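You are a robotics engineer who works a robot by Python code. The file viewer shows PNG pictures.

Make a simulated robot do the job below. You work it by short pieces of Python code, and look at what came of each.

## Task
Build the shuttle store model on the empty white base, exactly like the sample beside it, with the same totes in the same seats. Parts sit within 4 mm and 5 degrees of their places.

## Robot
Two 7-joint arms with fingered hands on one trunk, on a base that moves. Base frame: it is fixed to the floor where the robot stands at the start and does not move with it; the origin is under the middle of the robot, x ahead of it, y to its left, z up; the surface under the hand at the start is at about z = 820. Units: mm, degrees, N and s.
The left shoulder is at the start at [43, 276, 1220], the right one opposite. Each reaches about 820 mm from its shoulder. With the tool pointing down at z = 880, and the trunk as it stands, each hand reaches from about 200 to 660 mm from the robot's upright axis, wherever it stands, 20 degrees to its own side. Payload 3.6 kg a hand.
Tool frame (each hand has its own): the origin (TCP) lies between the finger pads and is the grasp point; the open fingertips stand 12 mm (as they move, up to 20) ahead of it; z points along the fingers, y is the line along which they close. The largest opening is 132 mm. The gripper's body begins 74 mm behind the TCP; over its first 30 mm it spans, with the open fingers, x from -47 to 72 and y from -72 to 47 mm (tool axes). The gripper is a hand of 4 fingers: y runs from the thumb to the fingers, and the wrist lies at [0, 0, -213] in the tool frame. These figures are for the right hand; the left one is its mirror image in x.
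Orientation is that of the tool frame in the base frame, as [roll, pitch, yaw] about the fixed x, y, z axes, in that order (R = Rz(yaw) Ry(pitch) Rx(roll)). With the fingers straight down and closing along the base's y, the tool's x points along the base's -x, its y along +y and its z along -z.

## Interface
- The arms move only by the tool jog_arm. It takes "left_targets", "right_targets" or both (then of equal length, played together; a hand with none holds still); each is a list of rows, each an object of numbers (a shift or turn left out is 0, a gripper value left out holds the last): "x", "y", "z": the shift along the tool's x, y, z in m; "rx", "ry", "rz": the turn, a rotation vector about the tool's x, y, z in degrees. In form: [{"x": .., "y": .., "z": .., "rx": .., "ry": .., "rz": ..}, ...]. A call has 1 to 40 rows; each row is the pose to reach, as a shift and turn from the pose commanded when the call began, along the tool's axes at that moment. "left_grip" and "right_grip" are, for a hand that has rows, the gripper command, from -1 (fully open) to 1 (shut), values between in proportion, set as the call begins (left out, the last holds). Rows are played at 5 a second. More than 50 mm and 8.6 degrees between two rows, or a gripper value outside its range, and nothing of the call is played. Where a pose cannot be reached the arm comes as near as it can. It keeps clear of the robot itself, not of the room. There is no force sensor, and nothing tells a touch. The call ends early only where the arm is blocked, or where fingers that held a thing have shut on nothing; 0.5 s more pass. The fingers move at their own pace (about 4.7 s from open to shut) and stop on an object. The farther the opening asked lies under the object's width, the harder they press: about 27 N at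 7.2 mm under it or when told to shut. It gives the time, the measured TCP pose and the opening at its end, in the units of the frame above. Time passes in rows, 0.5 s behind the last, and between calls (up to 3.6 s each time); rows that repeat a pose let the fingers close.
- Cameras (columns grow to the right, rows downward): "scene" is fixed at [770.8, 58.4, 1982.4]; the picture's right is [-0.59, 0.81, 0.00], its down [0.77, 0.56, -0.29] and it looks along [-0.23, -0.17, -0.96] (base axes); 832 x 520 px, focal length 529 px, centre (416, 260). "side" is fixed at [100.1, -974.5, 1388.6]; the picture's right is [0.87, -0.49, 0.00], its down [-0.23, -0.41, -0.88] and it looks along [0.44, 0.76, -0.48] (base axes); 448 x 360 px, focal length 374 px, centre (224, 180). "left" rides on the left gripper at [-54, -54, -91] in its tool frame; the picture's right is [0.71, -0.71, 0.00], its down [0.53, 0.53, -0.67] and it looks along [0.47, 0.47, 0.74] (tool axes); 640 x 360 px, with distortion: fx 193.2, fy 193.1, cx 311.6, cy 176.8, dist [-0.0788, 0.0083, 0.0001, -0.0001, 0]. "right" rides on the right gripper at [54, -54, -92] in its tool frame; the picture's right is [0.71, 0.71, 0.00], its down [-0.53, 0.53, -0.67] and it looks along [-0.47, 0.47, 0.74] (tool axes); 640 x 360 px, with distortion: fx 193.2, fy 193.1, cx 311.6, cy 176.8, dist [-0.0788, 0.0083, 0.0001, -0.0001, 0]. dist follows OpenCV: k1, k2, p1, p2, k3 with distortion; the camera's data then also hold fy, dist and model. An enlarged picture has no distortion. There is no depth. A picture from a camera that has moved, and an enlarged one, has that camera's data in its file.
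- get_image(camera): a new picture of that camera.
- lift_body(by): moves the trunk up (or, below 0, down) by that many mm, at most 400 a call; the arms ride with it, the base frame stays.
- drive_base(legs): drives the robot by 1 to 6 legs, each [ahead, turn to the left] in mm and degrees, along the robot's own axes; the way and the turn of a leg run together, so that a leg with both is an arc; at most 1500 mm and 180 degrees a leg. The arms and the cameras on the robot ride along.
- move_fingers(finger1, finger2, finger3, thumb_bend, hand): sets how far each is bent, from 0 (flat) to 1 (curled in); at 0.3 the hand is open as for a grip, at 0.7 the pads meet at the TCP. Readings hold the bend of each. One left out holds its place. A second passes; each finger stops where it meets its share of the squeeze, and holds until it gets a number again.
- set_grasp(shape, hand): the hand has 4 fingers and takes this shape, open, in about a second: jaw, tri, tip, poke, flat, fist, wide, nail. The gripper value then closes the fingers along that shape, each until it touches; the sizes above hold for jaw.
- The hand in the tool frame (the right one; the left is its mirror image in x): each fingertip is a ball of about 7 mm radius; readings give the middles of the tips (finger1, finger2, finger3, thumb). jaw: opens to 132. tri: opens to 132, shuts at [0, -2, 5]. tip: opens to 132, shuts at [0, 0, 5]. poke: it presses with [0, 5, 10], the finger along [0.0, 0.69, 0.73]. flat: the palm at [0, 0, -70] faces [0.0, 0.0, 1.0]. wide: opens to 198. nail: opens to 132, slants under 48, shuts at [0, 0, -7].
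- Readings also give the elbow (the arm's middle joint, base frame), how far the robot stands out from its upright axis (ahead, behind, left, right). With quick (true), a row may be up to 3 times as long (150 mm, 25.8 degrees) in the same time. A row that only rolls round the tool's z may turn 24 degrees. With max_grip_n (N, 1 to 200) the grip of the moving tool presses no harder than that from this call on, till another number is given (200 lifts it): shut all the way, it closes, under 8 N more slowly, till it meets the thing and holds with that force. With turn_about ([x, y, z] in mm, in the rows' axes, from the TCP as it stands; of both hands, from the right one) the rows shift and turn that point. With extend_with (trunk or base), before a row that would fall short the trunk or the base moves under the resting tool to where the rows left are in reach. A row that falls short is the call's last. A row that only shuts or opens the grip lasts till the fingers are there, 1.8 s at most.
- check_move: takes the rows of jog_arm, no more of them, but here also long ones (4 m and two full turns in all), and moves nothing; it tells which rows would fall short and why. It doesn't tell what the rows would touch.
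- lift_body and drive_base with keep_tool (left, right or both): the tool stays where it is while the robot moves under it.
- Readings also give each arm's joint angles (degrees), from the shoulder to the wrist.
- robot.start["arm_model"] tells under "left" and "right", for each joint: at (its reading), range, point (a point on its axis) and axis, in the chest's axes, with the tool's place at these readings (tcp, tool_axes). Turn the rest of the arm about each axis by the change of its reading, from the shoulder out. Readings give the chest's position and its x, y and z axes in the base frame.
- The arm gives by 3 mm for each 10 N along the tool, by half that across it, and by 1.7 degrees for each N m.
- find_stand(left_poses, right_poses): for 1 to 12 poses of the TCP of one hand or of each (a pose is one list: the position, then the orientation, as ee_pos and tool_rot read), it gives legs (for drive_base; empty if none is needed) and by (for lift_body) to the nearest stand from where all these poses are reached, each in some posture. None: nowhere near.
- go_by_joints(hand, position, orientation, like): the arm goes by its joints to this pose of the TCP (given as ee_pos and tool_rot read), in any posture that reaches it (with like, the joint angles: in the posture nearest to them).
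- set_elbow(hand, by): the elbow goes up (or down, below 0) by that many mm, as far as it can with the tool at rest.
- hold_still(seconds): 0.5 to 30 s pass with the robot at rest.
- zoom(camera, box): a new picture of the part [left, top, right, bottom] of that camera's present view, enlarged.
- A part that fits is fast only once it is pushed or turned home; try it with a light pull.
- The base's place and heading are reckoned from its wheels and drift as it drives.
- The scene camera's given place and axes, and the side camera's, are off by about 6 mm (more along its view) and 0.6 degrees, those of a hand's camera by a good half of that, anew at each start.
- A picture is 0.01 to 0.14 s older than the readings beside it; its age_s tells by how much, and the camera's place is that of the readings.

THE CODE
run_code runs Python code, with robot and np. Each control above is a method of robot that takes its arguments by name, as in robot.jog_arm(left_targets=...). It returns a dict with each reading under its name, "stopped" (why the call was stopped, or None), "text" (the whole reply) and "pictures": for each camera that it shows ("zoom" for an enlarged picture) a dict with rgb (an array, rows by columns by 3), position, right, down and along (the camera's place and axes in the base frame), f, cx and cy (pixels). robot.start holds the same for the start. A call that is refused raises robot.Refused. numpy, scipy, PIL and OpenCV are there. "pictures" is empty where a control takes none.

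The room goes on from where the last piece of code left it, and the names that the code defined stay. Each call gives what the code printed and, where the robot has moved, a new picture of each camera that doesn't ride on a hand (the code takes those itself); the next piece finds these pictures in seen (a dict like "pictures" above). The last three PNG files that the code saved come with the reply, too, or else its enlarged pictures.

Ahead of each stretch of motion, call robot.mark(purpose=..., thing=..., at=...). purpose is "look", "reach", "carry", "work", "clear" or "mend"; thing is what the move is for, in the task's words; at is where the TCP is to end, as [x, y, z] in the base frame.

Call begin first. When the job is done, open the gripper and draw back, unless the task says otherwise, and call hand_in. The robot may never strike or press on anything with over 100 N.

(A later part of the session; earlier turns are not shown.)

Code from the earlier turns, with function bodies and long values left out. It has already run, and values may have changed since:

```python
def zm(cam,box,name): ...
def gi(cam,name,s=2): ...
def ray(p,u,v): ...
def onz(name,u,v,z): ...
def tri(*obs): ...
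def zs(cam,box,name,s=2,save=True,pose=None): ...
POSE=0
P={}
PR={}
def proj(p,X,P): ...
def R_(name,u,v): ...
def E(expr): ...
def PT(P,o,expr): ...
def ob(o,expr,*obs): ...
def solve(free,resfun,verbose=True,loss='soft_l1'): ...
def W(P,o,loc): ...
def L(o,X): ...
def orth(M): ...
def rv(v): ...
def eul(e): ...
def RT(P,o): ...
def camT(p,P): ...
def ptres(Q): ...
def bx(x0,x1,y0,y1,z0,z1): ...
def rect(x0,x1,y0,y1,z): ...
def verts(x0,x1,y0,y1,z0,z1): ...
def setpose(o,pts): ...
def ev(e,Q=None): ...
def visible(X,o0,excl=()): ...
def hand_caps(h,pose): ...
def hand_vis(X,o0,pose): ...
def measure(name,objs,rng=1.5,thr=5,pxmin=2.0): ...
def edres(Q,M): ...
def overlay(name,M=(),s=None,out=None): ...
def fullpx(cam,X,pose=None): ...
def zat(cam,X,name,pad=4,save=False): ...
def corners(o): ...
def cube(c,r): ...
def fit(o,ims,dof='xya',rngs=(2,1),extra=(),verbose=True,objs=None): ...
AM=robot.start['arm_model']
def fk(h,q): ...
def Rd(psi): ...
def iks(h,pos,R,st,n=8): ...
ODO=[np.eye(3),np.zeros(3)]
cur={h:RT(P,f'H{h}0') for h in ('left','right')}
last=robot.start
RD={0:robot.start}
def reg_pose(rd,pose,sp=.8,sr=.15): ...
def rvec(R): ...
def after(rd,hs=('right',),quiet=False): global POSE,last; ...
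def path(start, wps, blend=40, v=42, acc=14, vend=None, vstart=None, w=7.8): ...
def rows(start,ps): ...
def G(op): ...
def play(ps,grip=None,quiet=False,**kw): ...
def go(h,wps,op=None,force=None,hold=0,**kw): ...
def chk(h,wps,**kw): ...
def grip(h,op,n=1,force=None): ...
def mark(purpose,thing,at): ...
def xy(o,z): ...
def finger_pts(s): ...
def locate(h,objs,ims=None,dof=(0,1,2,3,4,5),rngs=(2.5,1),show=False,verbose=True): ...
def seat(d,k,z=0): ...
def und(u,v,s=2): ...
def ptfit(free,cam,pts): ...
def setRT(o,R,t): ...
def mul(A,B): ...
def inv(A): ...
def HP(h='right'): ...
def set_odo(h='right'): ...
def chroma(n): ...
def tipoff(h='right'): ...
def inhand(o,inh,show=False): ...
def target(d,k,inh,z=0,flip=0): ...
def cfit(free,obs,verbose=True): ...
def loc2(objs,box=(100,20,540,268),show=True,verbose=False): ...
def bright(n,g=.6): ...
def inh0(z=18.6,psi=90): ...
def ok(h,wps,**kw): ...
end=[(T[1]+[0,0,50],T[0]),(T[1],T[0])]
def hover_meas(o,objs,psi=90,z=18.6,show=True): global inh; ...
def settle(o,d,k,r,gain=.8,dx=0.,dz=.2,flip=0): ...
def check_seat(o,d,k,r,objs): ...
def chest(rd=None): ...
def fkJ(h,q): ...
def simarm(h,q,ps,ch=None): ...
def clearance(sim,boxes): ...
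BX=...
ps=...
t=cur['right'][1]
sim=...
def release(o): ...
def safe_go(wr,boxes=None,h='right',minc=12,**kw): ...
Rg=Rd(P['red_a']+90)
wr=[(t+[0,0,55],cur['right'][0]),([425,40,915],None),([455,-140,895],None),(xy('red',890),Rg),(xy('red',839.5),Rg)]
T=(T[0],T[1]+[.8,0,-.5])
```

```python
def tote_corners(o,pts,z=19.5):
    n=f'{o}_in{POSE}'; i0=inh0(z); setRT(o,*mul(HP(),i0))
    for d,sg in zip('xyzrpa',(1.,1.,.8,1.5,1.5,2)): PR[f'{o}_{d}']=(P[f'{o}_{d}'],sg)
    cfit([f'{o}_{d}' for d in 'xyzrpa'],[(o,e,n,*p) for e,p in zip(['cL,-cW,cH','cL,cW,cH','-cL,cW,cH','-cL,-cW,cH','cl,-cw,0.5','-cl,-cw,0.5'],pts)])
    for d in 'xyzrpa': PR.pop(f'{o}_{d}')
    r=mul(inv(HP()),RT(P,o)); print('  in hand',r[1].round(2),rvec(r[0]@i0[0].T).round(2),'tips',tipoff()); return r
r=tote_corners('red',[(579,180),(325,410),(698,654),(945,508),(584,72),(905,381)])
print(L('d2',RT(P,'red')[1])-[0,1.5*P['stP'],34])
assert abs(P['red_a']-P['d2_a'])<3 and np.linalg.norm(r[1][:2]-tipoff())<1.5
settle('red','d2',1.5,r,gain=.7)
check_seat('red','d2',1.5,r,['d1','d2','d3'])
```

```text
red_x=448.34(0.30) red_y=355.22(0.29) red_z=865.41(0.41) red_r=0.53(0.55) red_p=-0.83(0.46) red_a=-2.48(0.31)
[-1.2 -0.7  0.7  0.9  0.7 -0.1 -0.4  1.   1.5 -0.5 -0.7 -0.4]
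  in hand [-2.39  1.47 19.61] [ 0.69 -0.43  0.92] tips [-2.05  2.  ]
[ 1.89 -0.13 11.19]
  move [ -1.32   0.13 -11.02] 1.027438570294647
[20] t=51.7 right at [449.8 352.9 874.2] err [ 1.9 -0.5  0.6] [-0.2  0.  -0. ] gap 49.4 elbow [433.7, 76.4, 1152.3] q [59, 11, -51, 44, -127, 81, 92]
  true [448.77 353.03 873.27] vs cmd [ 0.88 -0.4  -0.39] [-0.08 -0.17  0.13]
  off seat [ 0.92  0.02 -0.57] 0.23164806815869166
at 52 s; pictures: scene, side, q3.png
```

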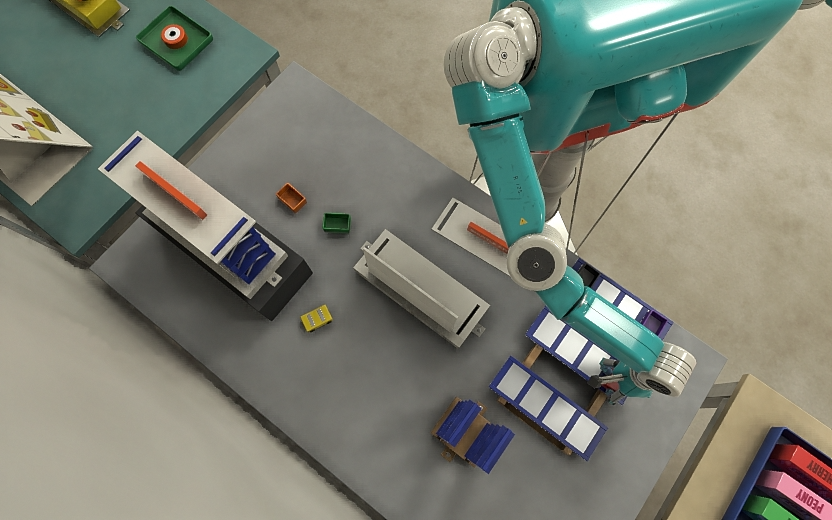

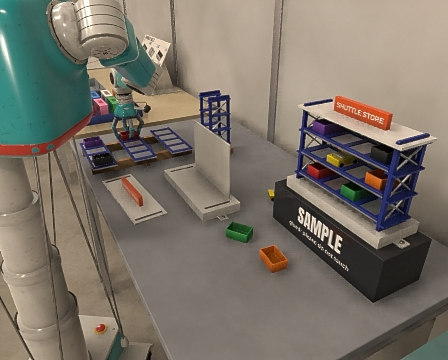

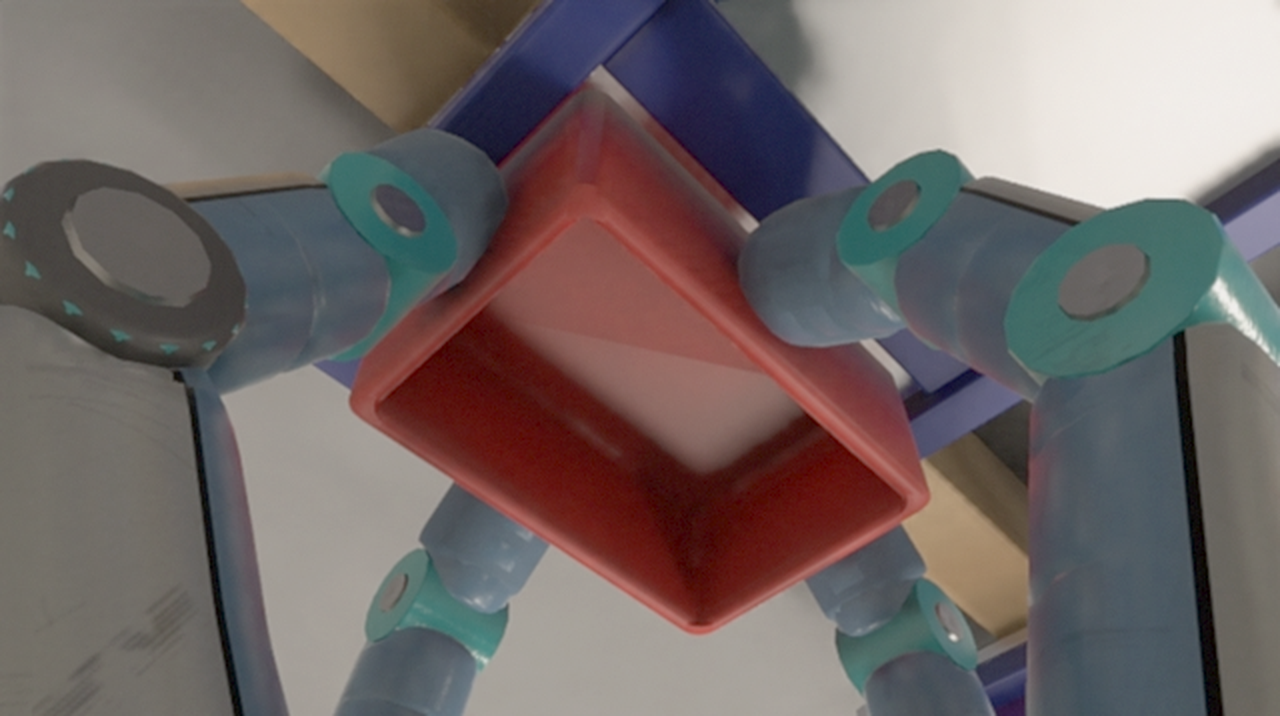

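```python
release('red tote')
t=cur['right'][1]; Rg=Rd(P['green_a']+90)
wr=[(t+[0,0,55],cur['right'][0]),([450,100,920],None),([458,-190,895],None),(xy('green',890),Rg),(xy('green',839.5),Rg)]
mark('reach','green tote',xy('green',839.5))
safe_go(wr,blend=[40,130,100,40],vend=9)
gi('right','p1',1)
grip('right',28,n=2,force=10)
assert 45<last['right_finger_gap']<53
T=target('d2',-.5,inh0(20),11)
mark('carry','green tote',T[1]-[0,0,11])
safe_go([(xy('green',890),Rg),([458,-190,900],None),([450,80,920],None),(T[1]+[0,0,40],T[0]),(T[1],T[0])],blend=[40,100,130,40],vend=8)
r=hover_meas('green',['d1','d2','d3'],z=20,show=False)
```

```text
[21] t=53.2 right at [450.9 351.8 872.9] err [ 3.  -1.6 -0.7] [-0.2  0.  -0. ] gap 83.5 elbow [429.8, 74.9, 1150.9] q [58, 11, -51, 44, -127, 81, 92]
   tips [[47.9, 0.0, 4.8], [0.7, 48.7, 4.8], [-47.6, 0.1, 6.0], [-0.4, -49.3, 5.1]] [0.45, 0.45, 0.45, 0.45]
  check OK 23 (27, 'wall', 7, [528.0, -147.0, 1106.0])
[22] t=58.3 right at [ 511.2 -336.8  840.2] err [-1.3 -1.4  0.7] [ 0.22  0.03 -0.12] gap 84.0 elbow [321.0, -473.3, 1215.4] q [-60, 50, 17, 112, -122, 59, 99]
[23] t=59.9 right at [ 511.4 -336.5  840.5] err [-1.1 -1.   1. ] [ 0.22  0.03 -0.12] gap 49.3 elbow [321.0, -473.3, 1215.4] q [-60, 50, 17, 112, -122, 59, 99]
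   tips [[22.8, -0.1, 3.5], [0.3, 35.0, 6.4], [-26.2, 0.1, 4.3], [0.1, -33.2, 5.4]] [0.61, 0.53, 0.59, 0.54]
  check OK 20 (14, 'wall', 12, [492.0, -189.0, 1068.0])
[24] t=64.3 right at [445.3 239.9 884.2] err [ 0.8 -2.1 -1. ] [-0.29  0.41 -0.17] gap 49.3 elbow [495.8, -37.0, 1103.0] q [42, 29, -49, 86, -130, 93, 107]
  true [444.27 242.06 884.07] vs cmd [-0.23  0.12 -1.11] [-0.12  0.06 -0.26]
green_x=442.47(0.28) green_y=243.99(0.23) green_z=864.79(0.24) green_r=0.03(0.78) green_p=1.48(0.79) green_a=-1.26(0.55)
  n 3 rms 0.41 med 0.22
  in hand [-1.91  1.84 19.28] [-1.43 -0.15 -0.44] tips [-1.7  1.1]
at 64 s; pictures: scene, side, p1.png, green_in24c_o.png
```

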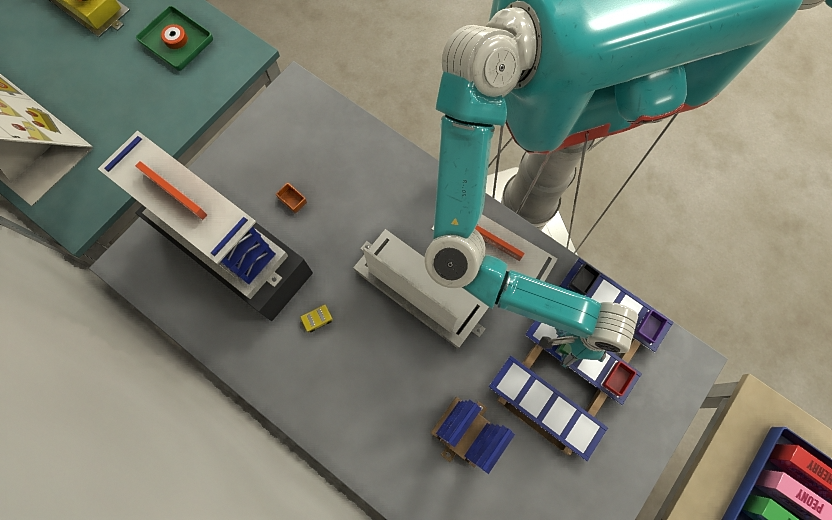

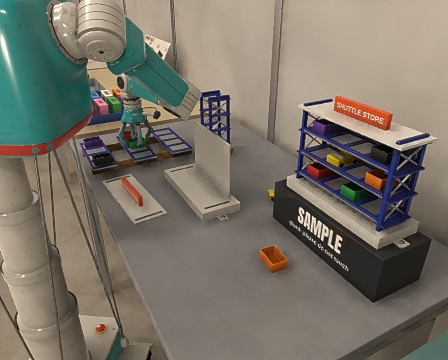

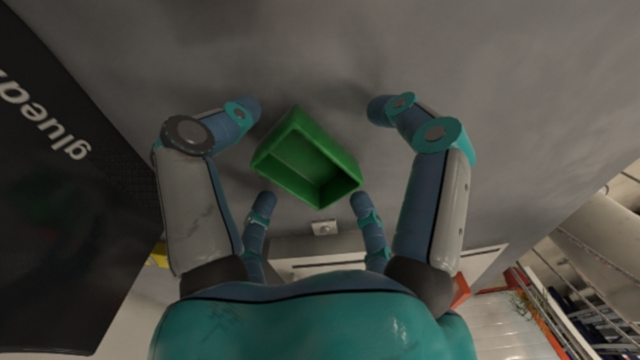

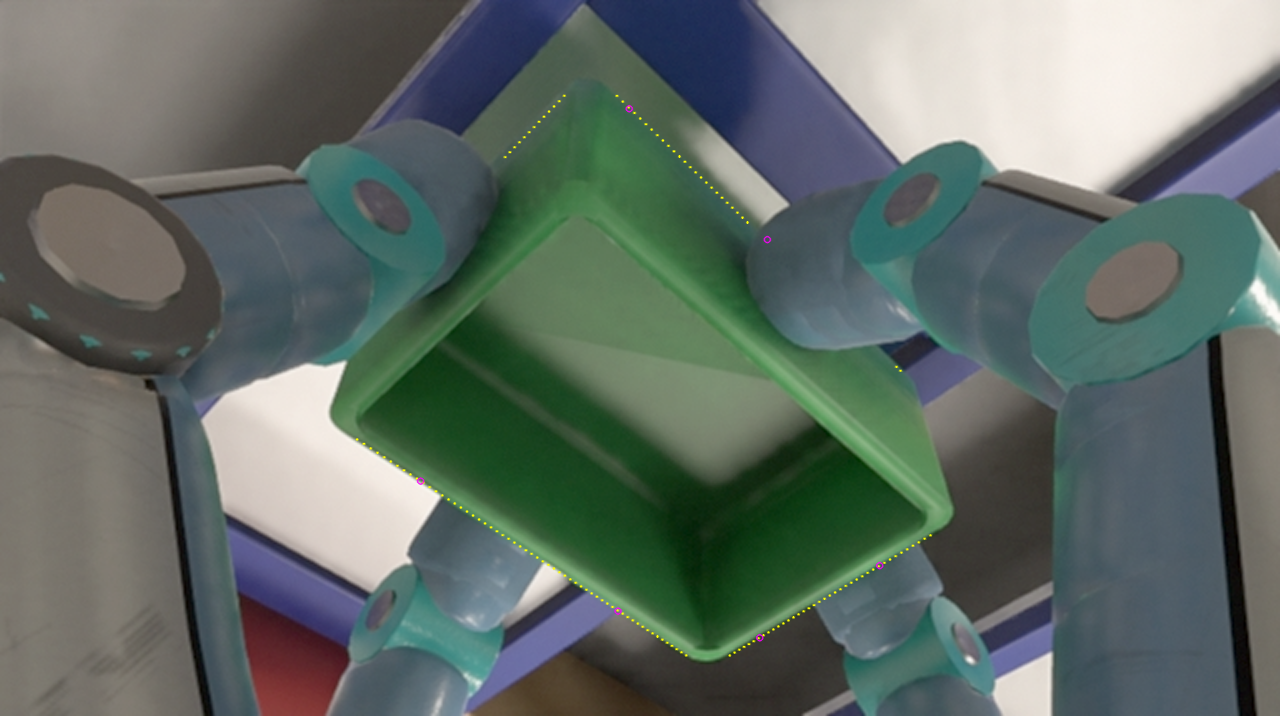

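```python
r=tote_corners('green',[(583,190),(330,418),(706,662),(953,520),(589,81),(912,388)])
assert abs(P['green_a']-P['d2_a'])<3 and np.linalg.norm(r[1][:2]-tipoff())<1.5
settle('green','d2',-.5,r,gain=.7,dz=0)
check_seat('green','d2',-.5,r,['d1','d2','d3'])
```

```text
green_x=442.83(0.31) green_y=243.90(0.29) green_z=865.26(0.41) green_r=-0.19(0.54) green_p=-0.47(0.46) green_a=-2.31(0.30)
[-1.3 -0.7  1.1  1.4 -0.  -0.2 -1.  -0.3  1.8 -0.7 -0.4  0.2]
  in hand [-1.84  1.47 18.82] [0.52 0.07 0.61] tips [-1.7  1.1]
  move [  0.56  -0.17 -11.07] 0.869398781669351
[25] t=65.4 right at [445.5 240.5 874.6] err [ 0.4 -1.3  0.5] [-0.1   0.1  -0.34] gap 49.3 elbow [494.4, -36.5, 1100.2] q [41, 28, -50, 85, -131, 91, 105]
  true [444.49 241.41 873.28] vs cmd [-0.57 -0.37 -0.83] [ 0.03 -0.27 -0.24]
  off seat [-0.49 -0.4   0.24] 0.018900233537594513
at 65 s; pictures: scene, side, q3.png
```

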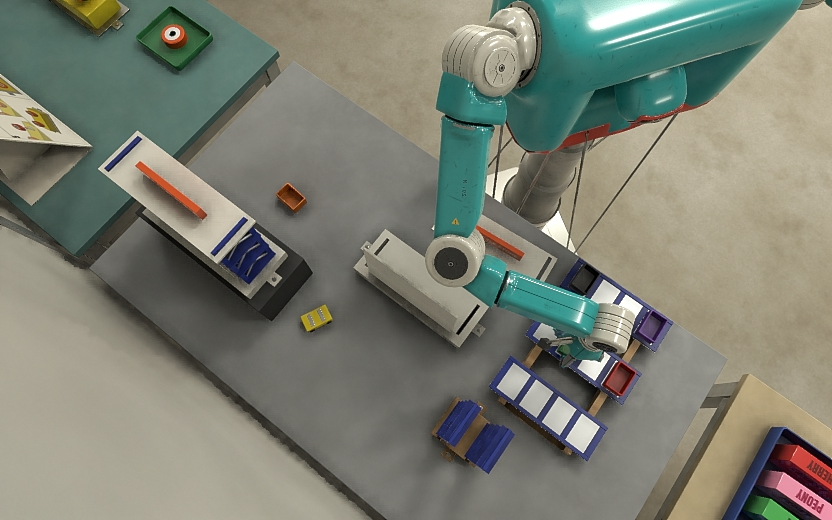

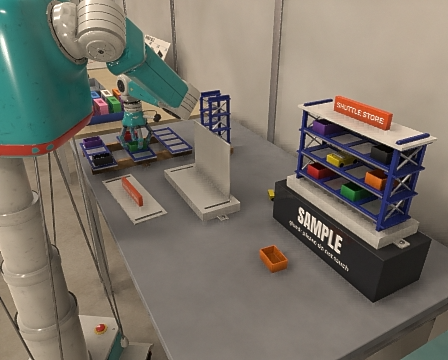

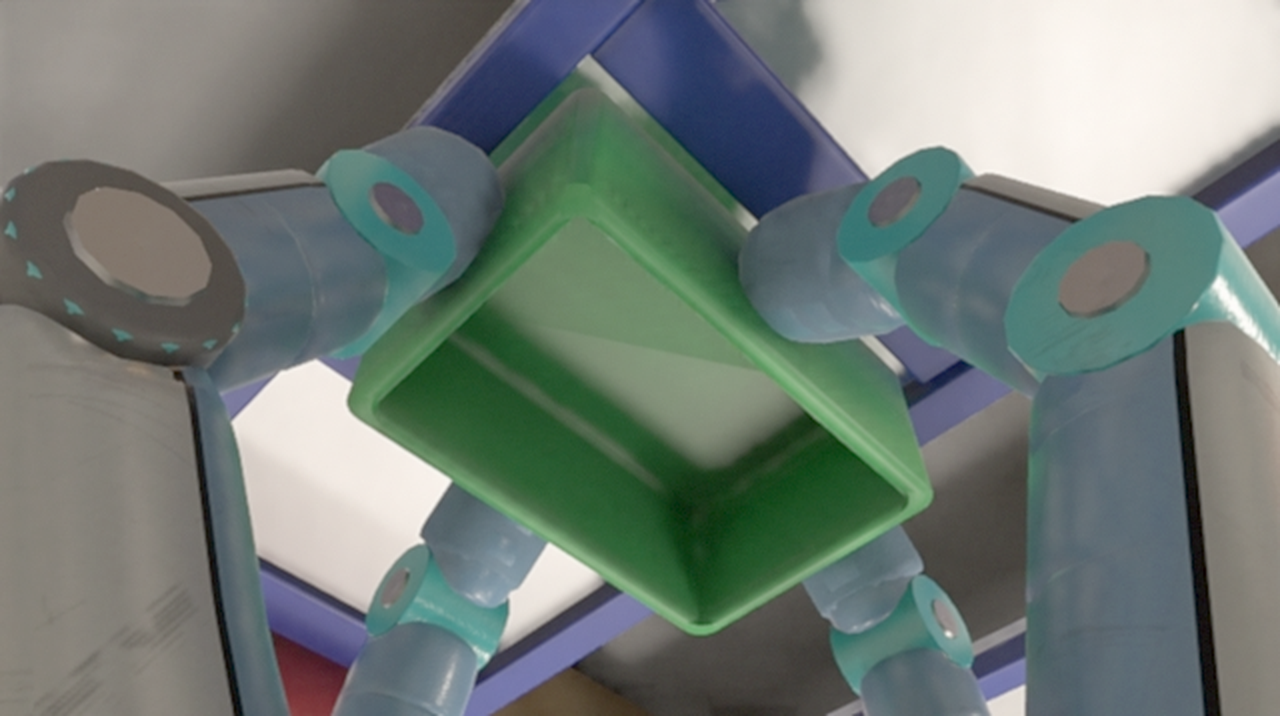

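```python
def hand_spheres(h,r):
    sx=1 if h=='right' else -1
    S=[([0,0,z],50) for z in (-115,-150,-185)]+[([0,0,-213],60),([57*sx,-57,-102],24)]
    q=finger_pts((73-r)/66)
    for e in ((1,0),(0,1),(-1,0),(0,-1)):
        S+=[([e[0]*a,e[1]*a,b],rr) for (a,b),rr in zip(q,(12,10,9,7))]
    return S
def hand_clear(h,ps,boxes,r=49):
    best=(1e9,)
    for i,(R,t) in enumerate(ps):
        for j,(c,rr) in enumerate(hand_spheres(h,r)):
            for nm,(o,b) in boxes.items():
                b=np.array(b).reshape(3,2); l=L(o,R@np.array(c,float)+t); d=np.linalg.norm(l-np.clip(l,b[:,0],b[:,1]))-rr
                if d<best[0]: best=(round(d,1),nm,i,j)
    return best
BX['plinth']=('smp',(-71,71,-175,175,-110,0))
def safe_go(wr,boxes=None,h='right',minc=12,minh=12,fr=49,**kw):
    pk={k:v for k,v in kw.items() if k not in('op','force','hold')}; ps=path(cur[h],wr,**pk)
    s=ok(h,wr,**pk); c=clearance(simarm(h,last[h+'_joint angles'],ps),boxes or BX); c2=hand_clear(h,ps,boxes or BX,fr); print('  check',s,c,c2)
    if not s.startswith('OK') or c[0]<minc or c2[0]<minh: raise RuntimeError('not played')
    return go(h,wr,**kw)
release('green tote')
t=cur['right'][1]; Rg=Rd(P['orange_a']-90)
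wr=[(t+[0,0,55],cur['right'][0]),([450,60,915],None),([458,-220,895],None),(xy('orange',890),Rg),(xy('orange',839.5),Rg)]
mark('reach','orange tote',xy('orange',839.5))
safe_go(wr,blend=[40,130,120,40],vend=9)
gi('right','p1',1)
grip('right',28,n=2,force=10)
assert 45<last['right_finger_gap']<53
T=target('d3',-1.5,inh0(20),11)
mark('carry','orange tote',T[1]-[0,0,11])
safe_go([(xy('orange',890),Rg),([455,-220,900],None),([450,150,920],None),(T[1]+[0,0,40],T[0]),(T[1],T[0])],blend=[40,120,110,40],vend=8,minc=8)
r=hover_meas('orange',['d2','d3','base'],z=20,show=True)
```

```text
[26] t=66.9 right at [445.7 240.6 875. ] err [ 0.6 -1.2  0.9] [-0.1   0.1  -0.34] gap 83.5 elbow [494.4, -36.5, 1100.2] q [41, 28, -50, 85, -131, 91, 105]
   tips [[48.3, 0.1, 5.2], [0.9, 49.6, 5.1], [-48.3, -0.3, 5.4], [0.3, -48.6, 6.0]] [0.45, 0.44, 0.45, 0.45]
  check OK 23 (19, 'wall', 5, [524.0, -181.0, 1097.0]) (np.float64(27.5), 'wall', 13, 14)
[27] t=71.9 right at [ 525.7 -463.8  840.1] err [ 0.2 -4.2  0.6] [-0.02 -0.2  -0.03] gap 84.5 elbow [245.4, -440.7, 1132.4] q [-52, 28, 45, 94, -124, 77, 98]
[28] t=73.3 right at [ 525.6 -463.7  840.3] err [ 0.1 -4.1  0.8] [-0.02 -0.2  -0.03] gap 49.0 elbow [245.4, -440.7, 1132.4] q [-52, 28, 45, 94, -124, 77, 98]
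   tips [[23.2, 0.3, 2.7], [0.1, 36.3, 4.9], [-25.4, -0.3, 4.2], [-0.5, -31.9, 5.1]] [0.61, 0.52, 0.58, 0.55]
  check OK 23 (18, 'wall', 18, [500.0, -107.0, 1080.0]) (np.float64(16.5), 'fA', 20, 4)
[29] t=78.4 right at [580.6 182.  884.2] err [ 1.1 -1.2 -1. ] [0.2  0.09 0.02] gap 48.9 elbow [537.6, -95.8, 1127.9] q [38, 42, -42, 80, -124, 87, 88]
  true [579.58 183.52 884.85] vs cmd [ 0.08  0.3  -0.33] [ 0.05  0.15 -0.11]
orange_x=578.73(0.33) orange_y=184.45(0.27) orange_z=867.10(0.26) orange_r=1.84(0.92) orange_p=-0.34(1.01) orange_a=-2.81(0.86)
  n 3 rms 1.0 med 0.75
  in hand [-0.89  0.83 17.75] [ 0.52 -1.79  1.26] tips [-2.45  2.2 ]
at 78 s; pictures: scene, side, p1.png, q29_o.png, orange_in29c_o.png
```

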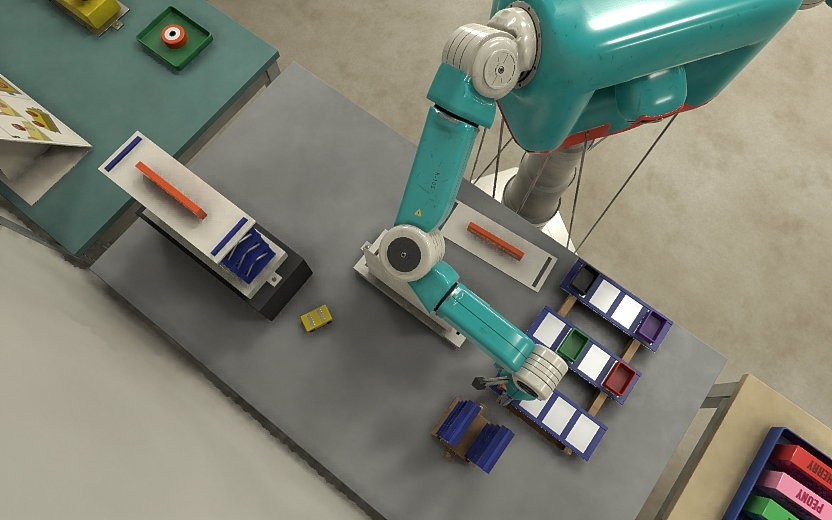

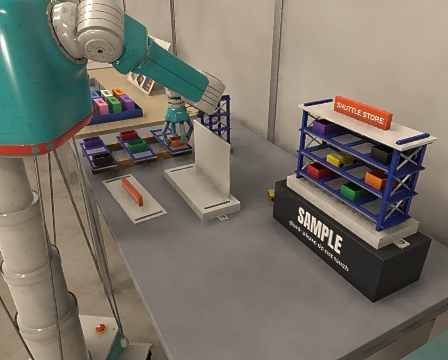

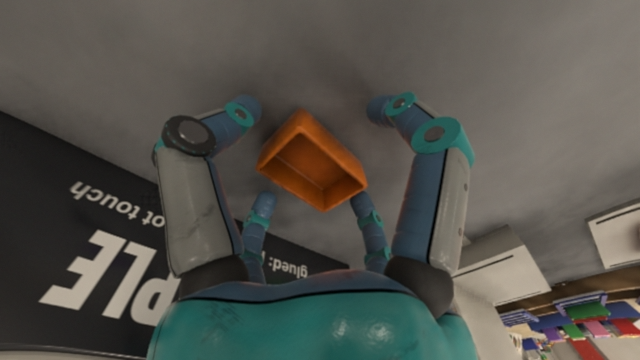

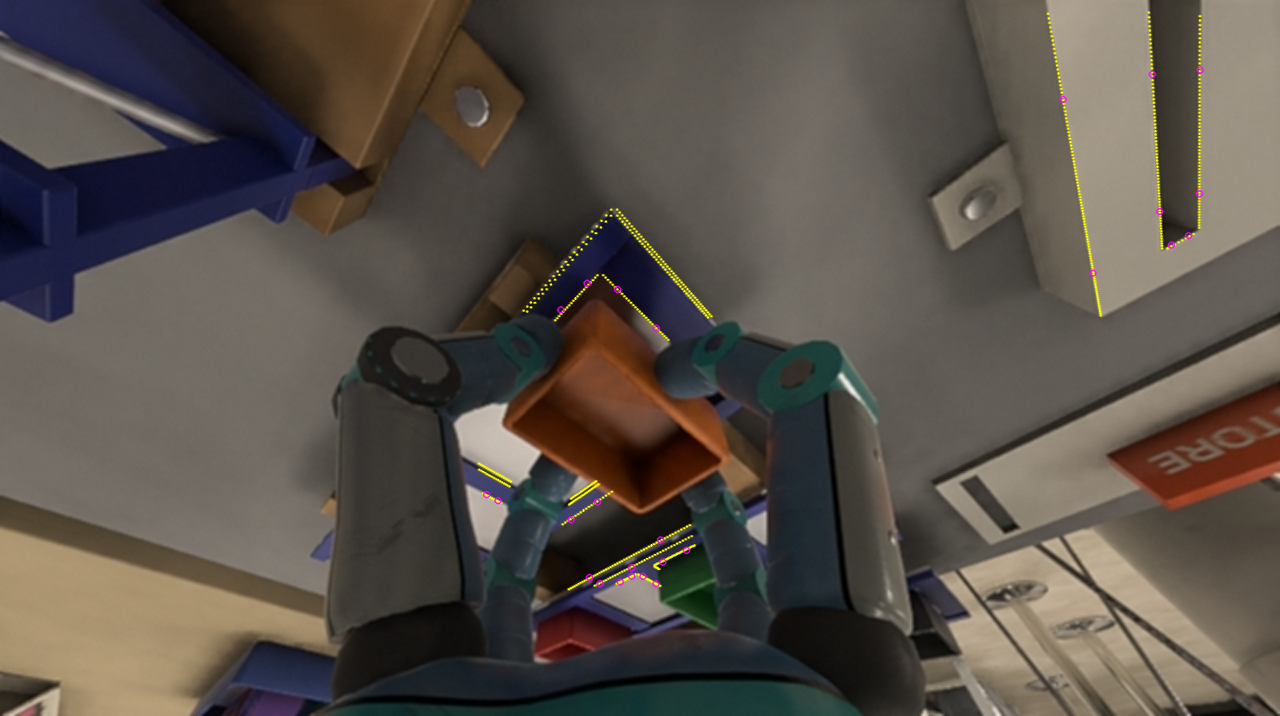

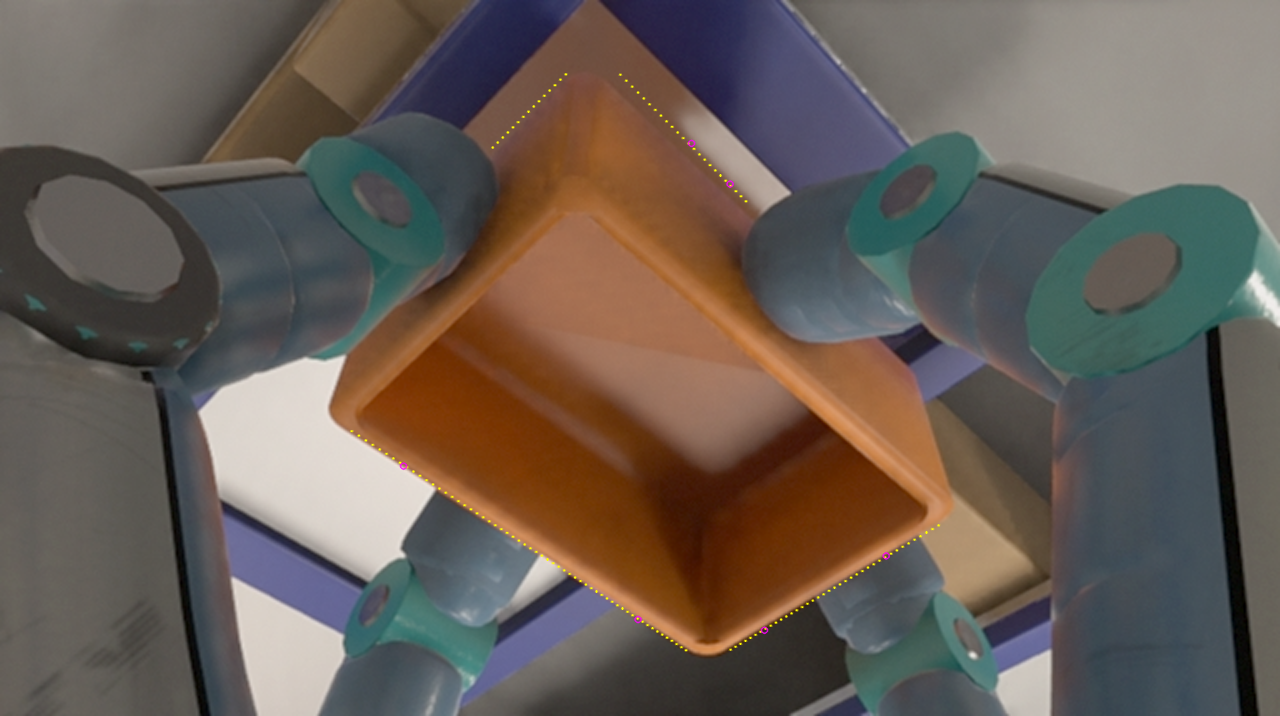

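```python
r=tote_corners('orange',[(580,184),(328,410),(707,657),(953,511),(586,73),(914,382)])
assert abs(P['orange_a']-P['d3_a'])<3 and np.linalg.norm(r[1][:2]-tipoff())<1.8
settle('orange','d3',-1.5,r,gain=.7,dz=0)
check_seat('orange','d3',-1.5,r,['base','d2','d3'])
zat('right',cube(W(P,'fA',[-40,0,12]),[4,4,4]),'u1');bright('u1',.5)
zat('right',cube(W(P,'base',[-30,125,25]),[14,6,1]),'u2');bright('u2',.6)
```

```text
orange_x=577.44(0.31) orange_y=185.79(0.29) orange_z=865.63(0.41) orange_r=0.00(0.56) orange_p=-0.02(0.47) orange_a=-1.80(0.31)
[-1.5 -1.4  1.2  2.2 -0.3 -0.4 -0.6  0.7  2.1 -0.2 -0.8 -0.4]
  in hand [-2.2   2.14 19.22] [0.18 0.04 0.26] tips [-2.45  2.2 ]
  move [ -0.08  -0.99 -11.45] 0.36474495726015466
[30] t=79.7 right at [580.8 180.1 873.8] err [ 1.3 -2.1  0.1] [ 0.2   0.1  -0.35] gap 48.7 elbow [534.7, -98.1, 1125.9] q [38, 42, -42, 79, -124, 86, 88]
  true [580.31 181.74 873.79] vs cmd [ 0.89 -0.49  0.06] [ 0.05  0.23 -0.53]
  off seat [ 0.83 -0.34  0.36] -0.42024442525766004
at 80 s; pictures: scene, side, q3.png, u1.png, u2.png
```

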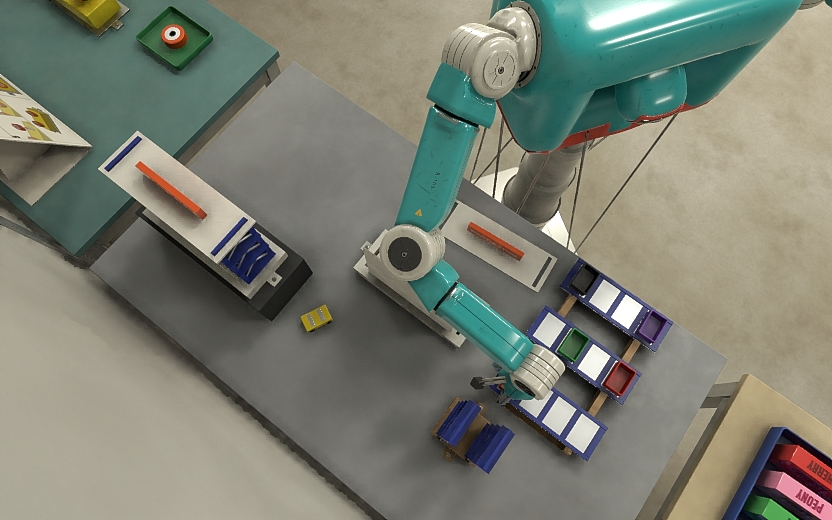

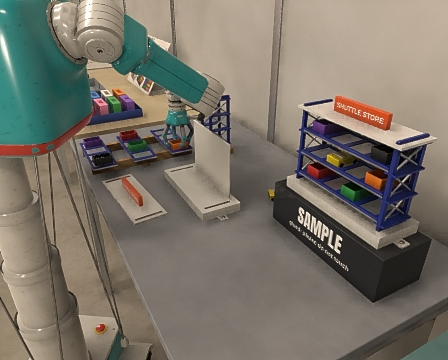

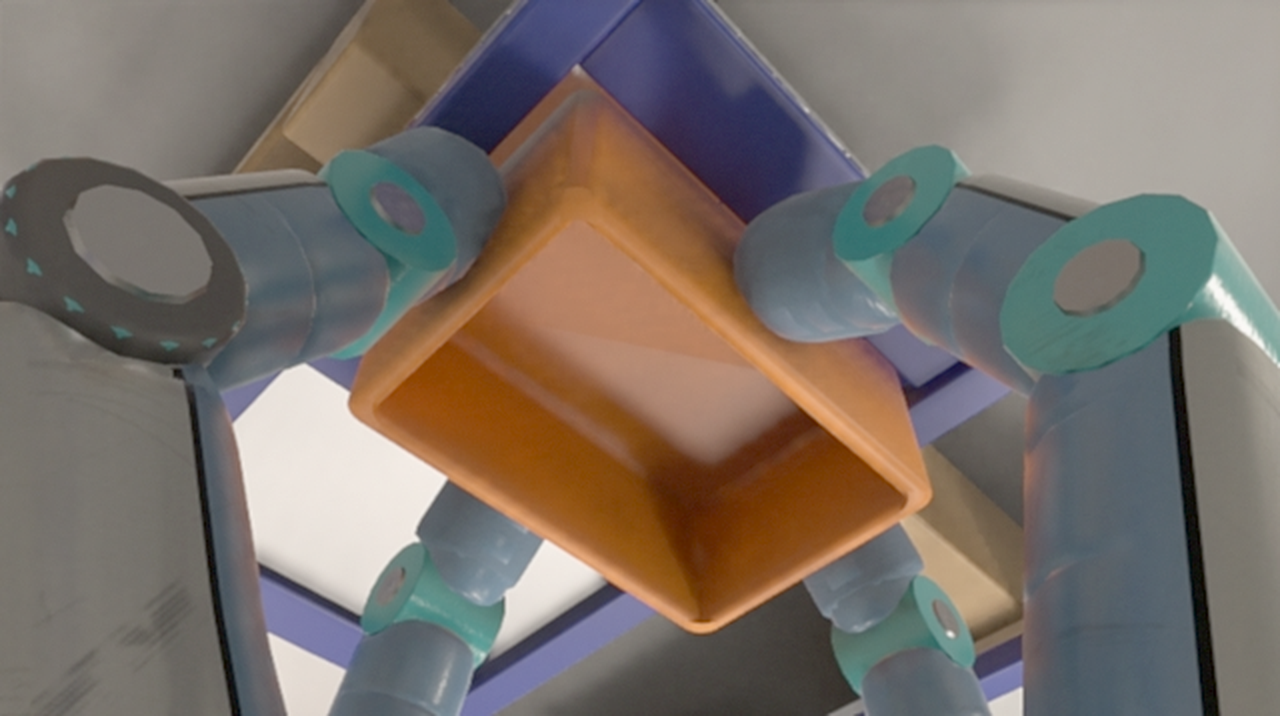

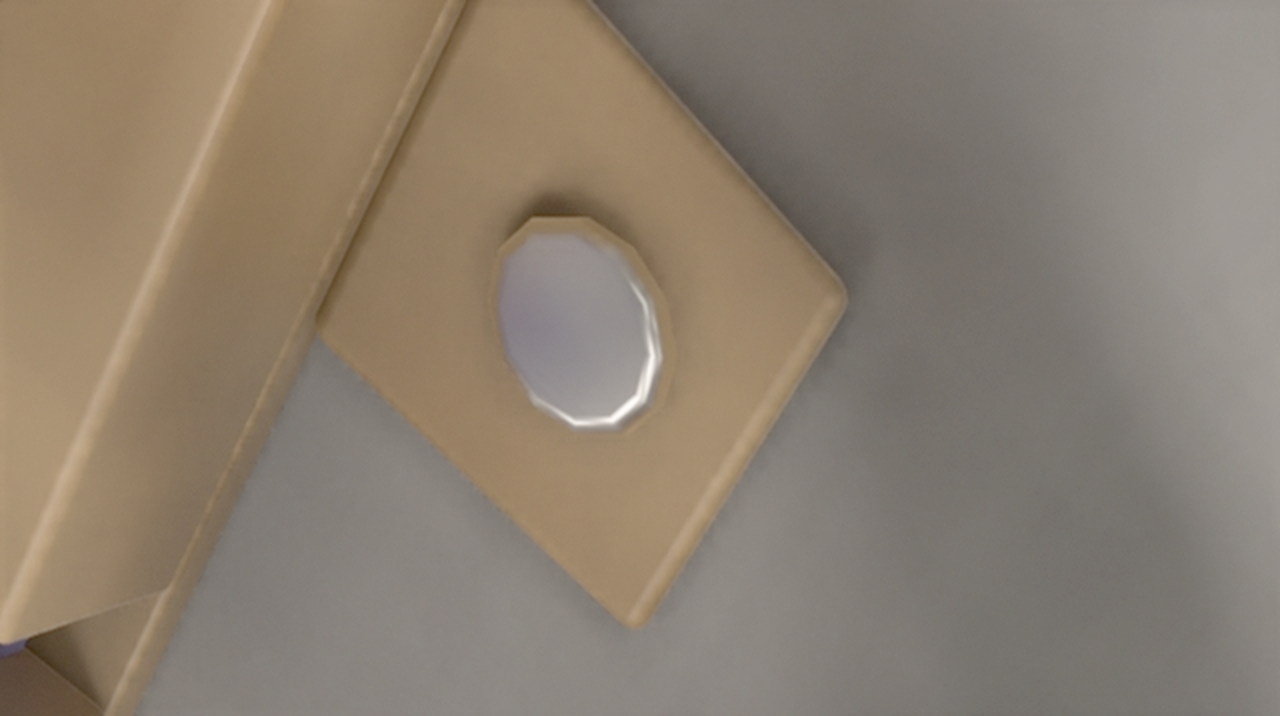

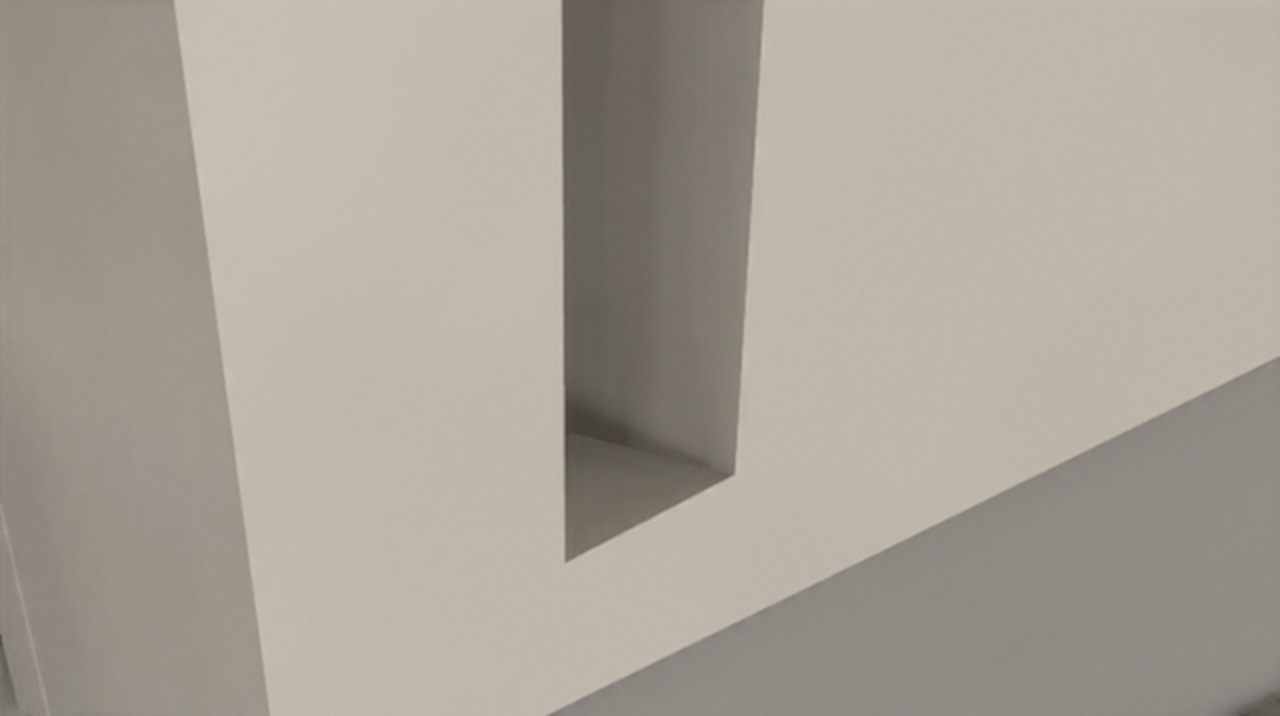

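```python
for u,v in [(566,562),(735,474),(562,2),(764,2),(175,2),(271,714)]: print(L('base',onz('u2',u,v,P['zt']+P['bH'])))
zat('right',cube(W(P,'fB',[-40,0,18]),[1,6,14]),'u1',pad=2);bright('u1',.5)
M=measure('u1',['fB']);overlay('u1',M)
```

```text
[-42.13 129.13  25.78]
[-42.17 120.83  25.78]
[  2.49 129.13  25.78]
[ -5.89 120.8   25.78]
[ 18.53 145.07  25.78]
[-41.89 145.11  25.78]
at 80 s; pictures: u1.png, u1_o.png
```

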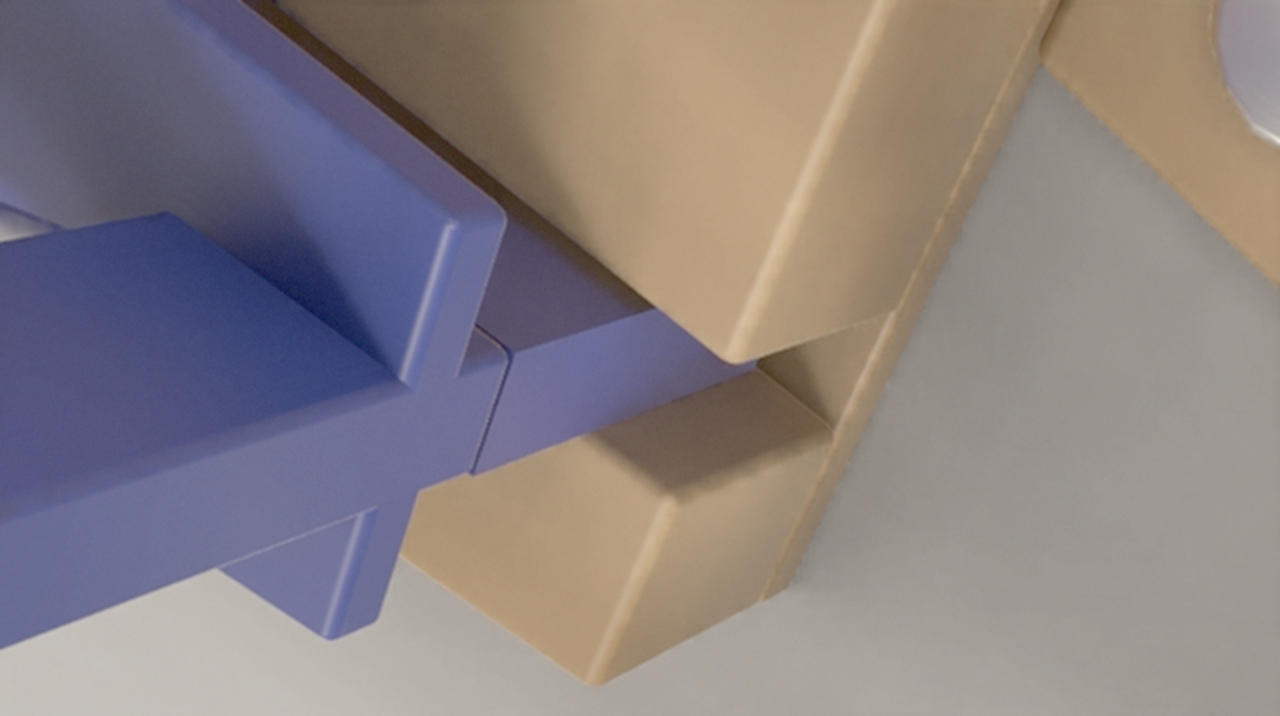

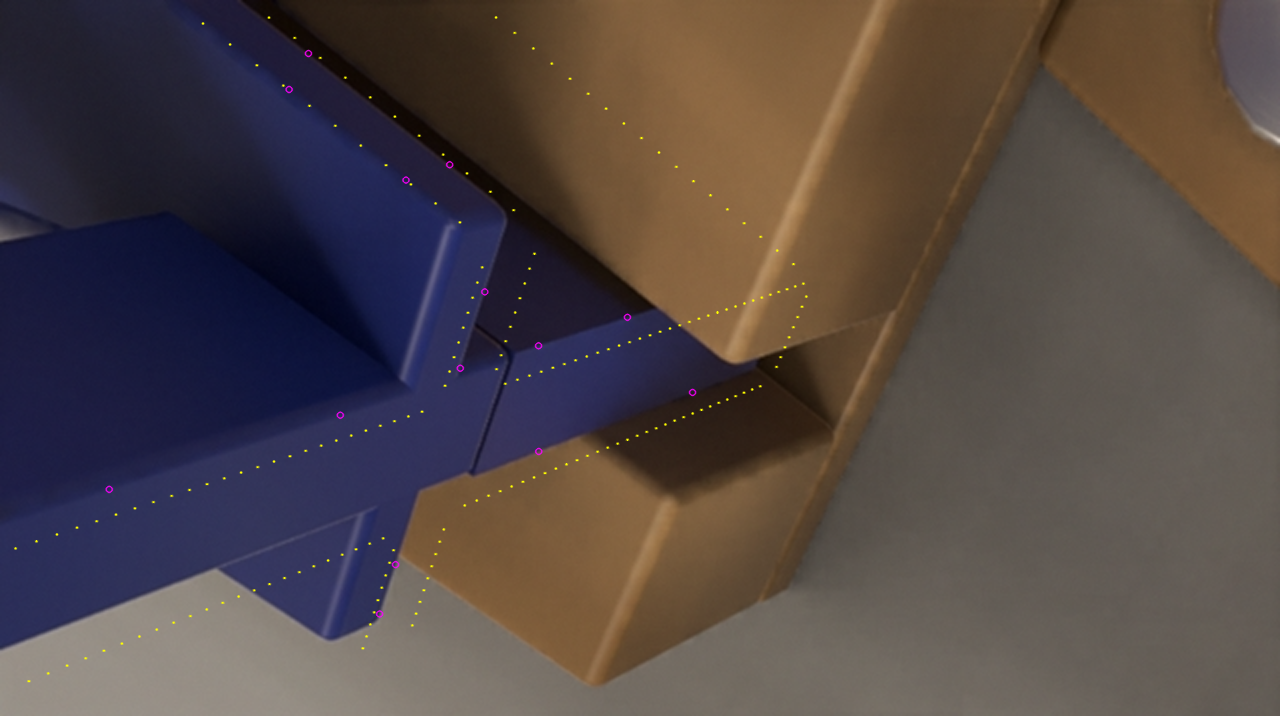

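```python
P['sW']=4.15
release('orange tote')
t=cur['right'][1]; Rg=Rd(P['shut_a']+180)
wr=[(t+[-3,0,60],cur['right'][0]),([555,135,1050],Rd(95)),([590,-10,1055],Rd(120)),([705,-200,1020],Rg),(xy('shut',920),Rg),(xy('shut',837.5),Rg)]
kw=dict(blend=[30,70,100,80,40],vend=9)
ps=path(cur['right'],wr,**kw); sim=simarm('right',last['right_joint angles'],ps)
print(ok('right',wr,**kw),clearance(sim,BX),hand_clear('right',ps,BX),hand_clear('right',ps,{k:BX[k] for k in ('wall','smp')}),hand_clear('right',ps,{k:BX[k] for k in ('fA','fB')}))
for s_,p_ in list(zip(sim,ps))[::2]+[(sim[-1],ps[-1])]: print(p_[1].round(),s_[1][3].round(),s_[0].round(),clearance([s_],BX))
```

```text
[31] t=81.1 right at [580.7 180.3 873.7] err [ 1.2 -1.9 -0. ] [ 0.2   0.1  -0.35] gap 83.4 elbow [534.7, -98.1, 1125.9] q [38, 42, -42, 79, -124, 86, 88]
   tips [[48.1, 0.4, 5.8], [0.3, 49.1, 5.8], [-48.0, -0.1, 5.3], [0.0, -47.5, 5.5]] [0.45, 0.44, 0.45, 0.45]
OK 21 (2, 'smp', 17, [496.0, -385.0, 1213.0]) (np.float64(11.7), 'plinth', 17, 10) (np.float64(27.0), 'wall', 9, 12) (np.float64(16.6), 'fA', 0, 4)
[579. 182. 882.] [ 540. -103. 1128.] [  38.   42.  -42.   80. -124.   87.   88.] (45, 'wall', 0, [540.0, -103.0, 1128.0])
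[575. 178. 939.] [ 554. -111. 1147.] [  40.   46.  -40.   88. -120.   94.   92.] (63, 'wall', 0, [554.0, -111.0, 1147.0])
[ 562.  146. 1014.] [ 573. -138. 1176.] [  40.   54.  -34.  103. -113.  102.   94.] (92, 'wall', 0, [573.0, -138.0, 1176.0])
[ 569.   78. 1052.] [ 583. -206. 1208.] [  33.   66.  -27.  114. -104.  103.   84.] (82, 'smp', 0, [583.0, -206.0, 1208.0])
[ 593.   -1. 1051.] [ 569. -289. 1251.] [ 17.  80. -17. 119. -98.  94.  61.] (61, 'smp', 0, [569.0, -289.0, 1251.0])
[ 630.  -75. 1043.] [ 542. -346. 1307.] [-10.  92.  -1. 116. -92.  80.  36.] (113, 'smp', 0, [542.0, -346.0, 1307.0])
[ 672. -146. 1030.] [ 515. -382. 1303.] [-31.  89.  18. 107. -92.  78.   9.] (105, 'smp', 0, [515.0, -382.0, 1303.0])
[ 705. -208.  989.] [ 501. -397. 1281.] [-34.  84.  17.  96. -94.  75. -15.] (55, 'smp', 0, [501.0, -397.0, 1281.0])
[ 711. -232.  912.] [ 497. -392. 1236.] [ -26.   77.    4.   88. -100.   68.  -20.] (6, 'smp', 0, [497.0, -392.0, 1236.0])
[ 712. -234.  857.] [ 496. -379. 1197.] [ -19.   71.   -4.   81. -104.   65.  -23.] (5, 'smp', 0, [496.0, -379.0, 1197.0])
[ 712. -234.  838.] [ 495. -372. 1183.] [ -17.   69.   -6.   78. -106.   64.  -25.] (7, 'smp', 0, [495.0, -372.0, 1183.0])
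[ 712. -234.  838.] [ 495. -372. 1183.] [ -17.   69.   -6.   78. -106.   64.  -25.] (7, 'smp', 0, [495.0, -372.0, 1183.0])
at 81 s; pictures: scene, side
```

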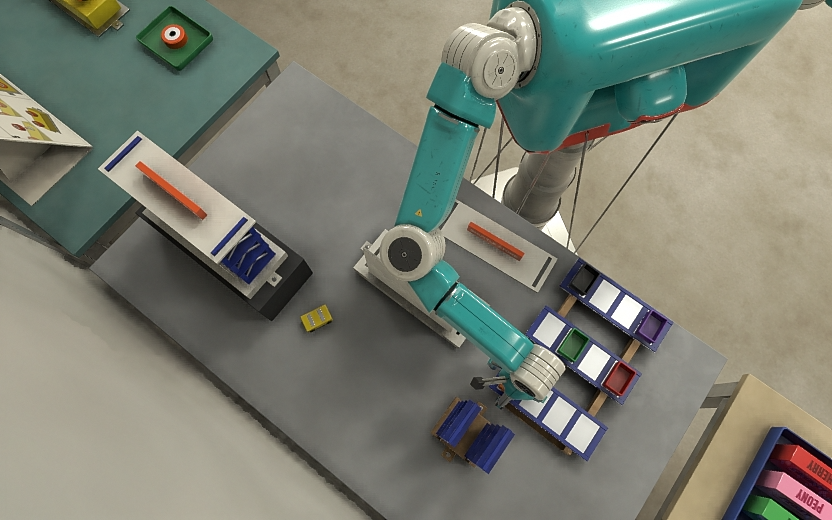

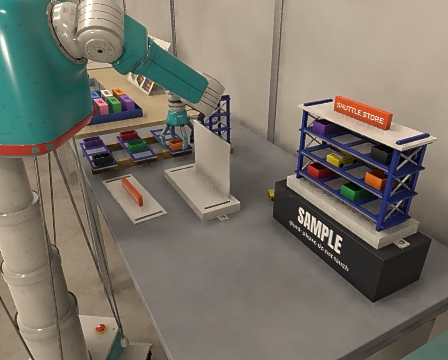

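```python
BX['smp']=('smp',(-47,47,-140,140,0,212))
mark('reach','shuttle',xy('shut',837.5))
safe_go(wr[:3]+[([705,-190,1030],Rg),([712,-205,985],Rg)],blend=[30,70,100,60])
wr2=[([712,-226,900],Rg),(xy('shut',865),Rg),(xy('shut',837.5),Rg)]
ps=path(cur['right'],wr2,blend=20,vend=8); sim=simarm('right',last['right_joint angles'],ps)
for s_,p_ in zip(sim,ps): print(p_[1].round(),s_[1][3].round(),s_[0].round(),clearance([s_],BX),hand_clear('right',[p_],BX))
```

```text
check OK 17 (45, 'wall', 0, [540.0, -103.0, 1128.0]) (np.float64(16.6), 'fA', 0, 4)
[32] t=84.9 right at [ 712.8 -207.8  985.6] err [ 0.8 -2.8  0.6] [ 0.    0.22 -0.28] gap 83.9 elbow [534.8, -324.8, 1390.9] q [-6, 111, -39, 96, -65, 46, -22]
[ 712. -207.  978.] [ 536. -333. 1384.] [ -6. 110. -39.  96. -68.  46. -21.] (94, 'smp', 0, [536.0, -333.0, 1384.0]) (np.float64(65.6), 'plinth', 0, 12)
[ 712. -211.  959.] [ 539. -337. 1367.] [ -6. 107. -39.  94. -70.  45. -20.] (80, 'smp', 0, [539.0, -337.0, 1367.0]) (np.float64(51.2), 'plinth', 0, 11)
[ 712. -219.  928.] [ 541. -342. 1340.] [ -6. 102. -40.  91. -75.  45. -20.] (57, 'smp', 0, [541.0, -342.0, 1340.0]) (np.float64(29.8), 'plinth', 0, 11)
[ 712. -227.  896.] [ 542. -346. 1311.] [ -5.  96. -41.  87. -78.  44. -21.] (36, 'smp', 0, [542.0, -346.0, 1311.0]) (np.float64(19.3), 'plinth', 0, 10)
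[ 712. -232.  871.] [ 542. -347. 1288.] [ -5.  92. -42.  84. -80.  44. -21.] (25, 'smp', 0, [542.0, -347.0, 1288.0]) (np.float64(13.5), 'plinth', 0, 10)
[ 712. -234.  853.] [ 541. -346. 1271.] [ -4.  89. -43.  81. -82.  44. -22.] (19, 'smp', 0, [541.0, -346.0, 1271.0]) (np.float64(11.7), 'plinth', 0, 10)
[ 712. -234.  841.] [ 541. -344. 1260.] [ -3.  87. -44.  79. -83.  44. -22.] (16, 'smp', 0, [541.0, -344.0, 1260.0]) (np.float64(11.7), 'plinth', 0, 10)
[ 712. -234.  838.] [ 541. -344. 1257.] [ -3.  86. -44.  79. -83.  44. -23.] (15, 'smp', 0, [541.0, -344.0, 1257.0]) (np.float64(11.7), 'plinth', 0, 10)
at 85 s; pictures: scene, side
```

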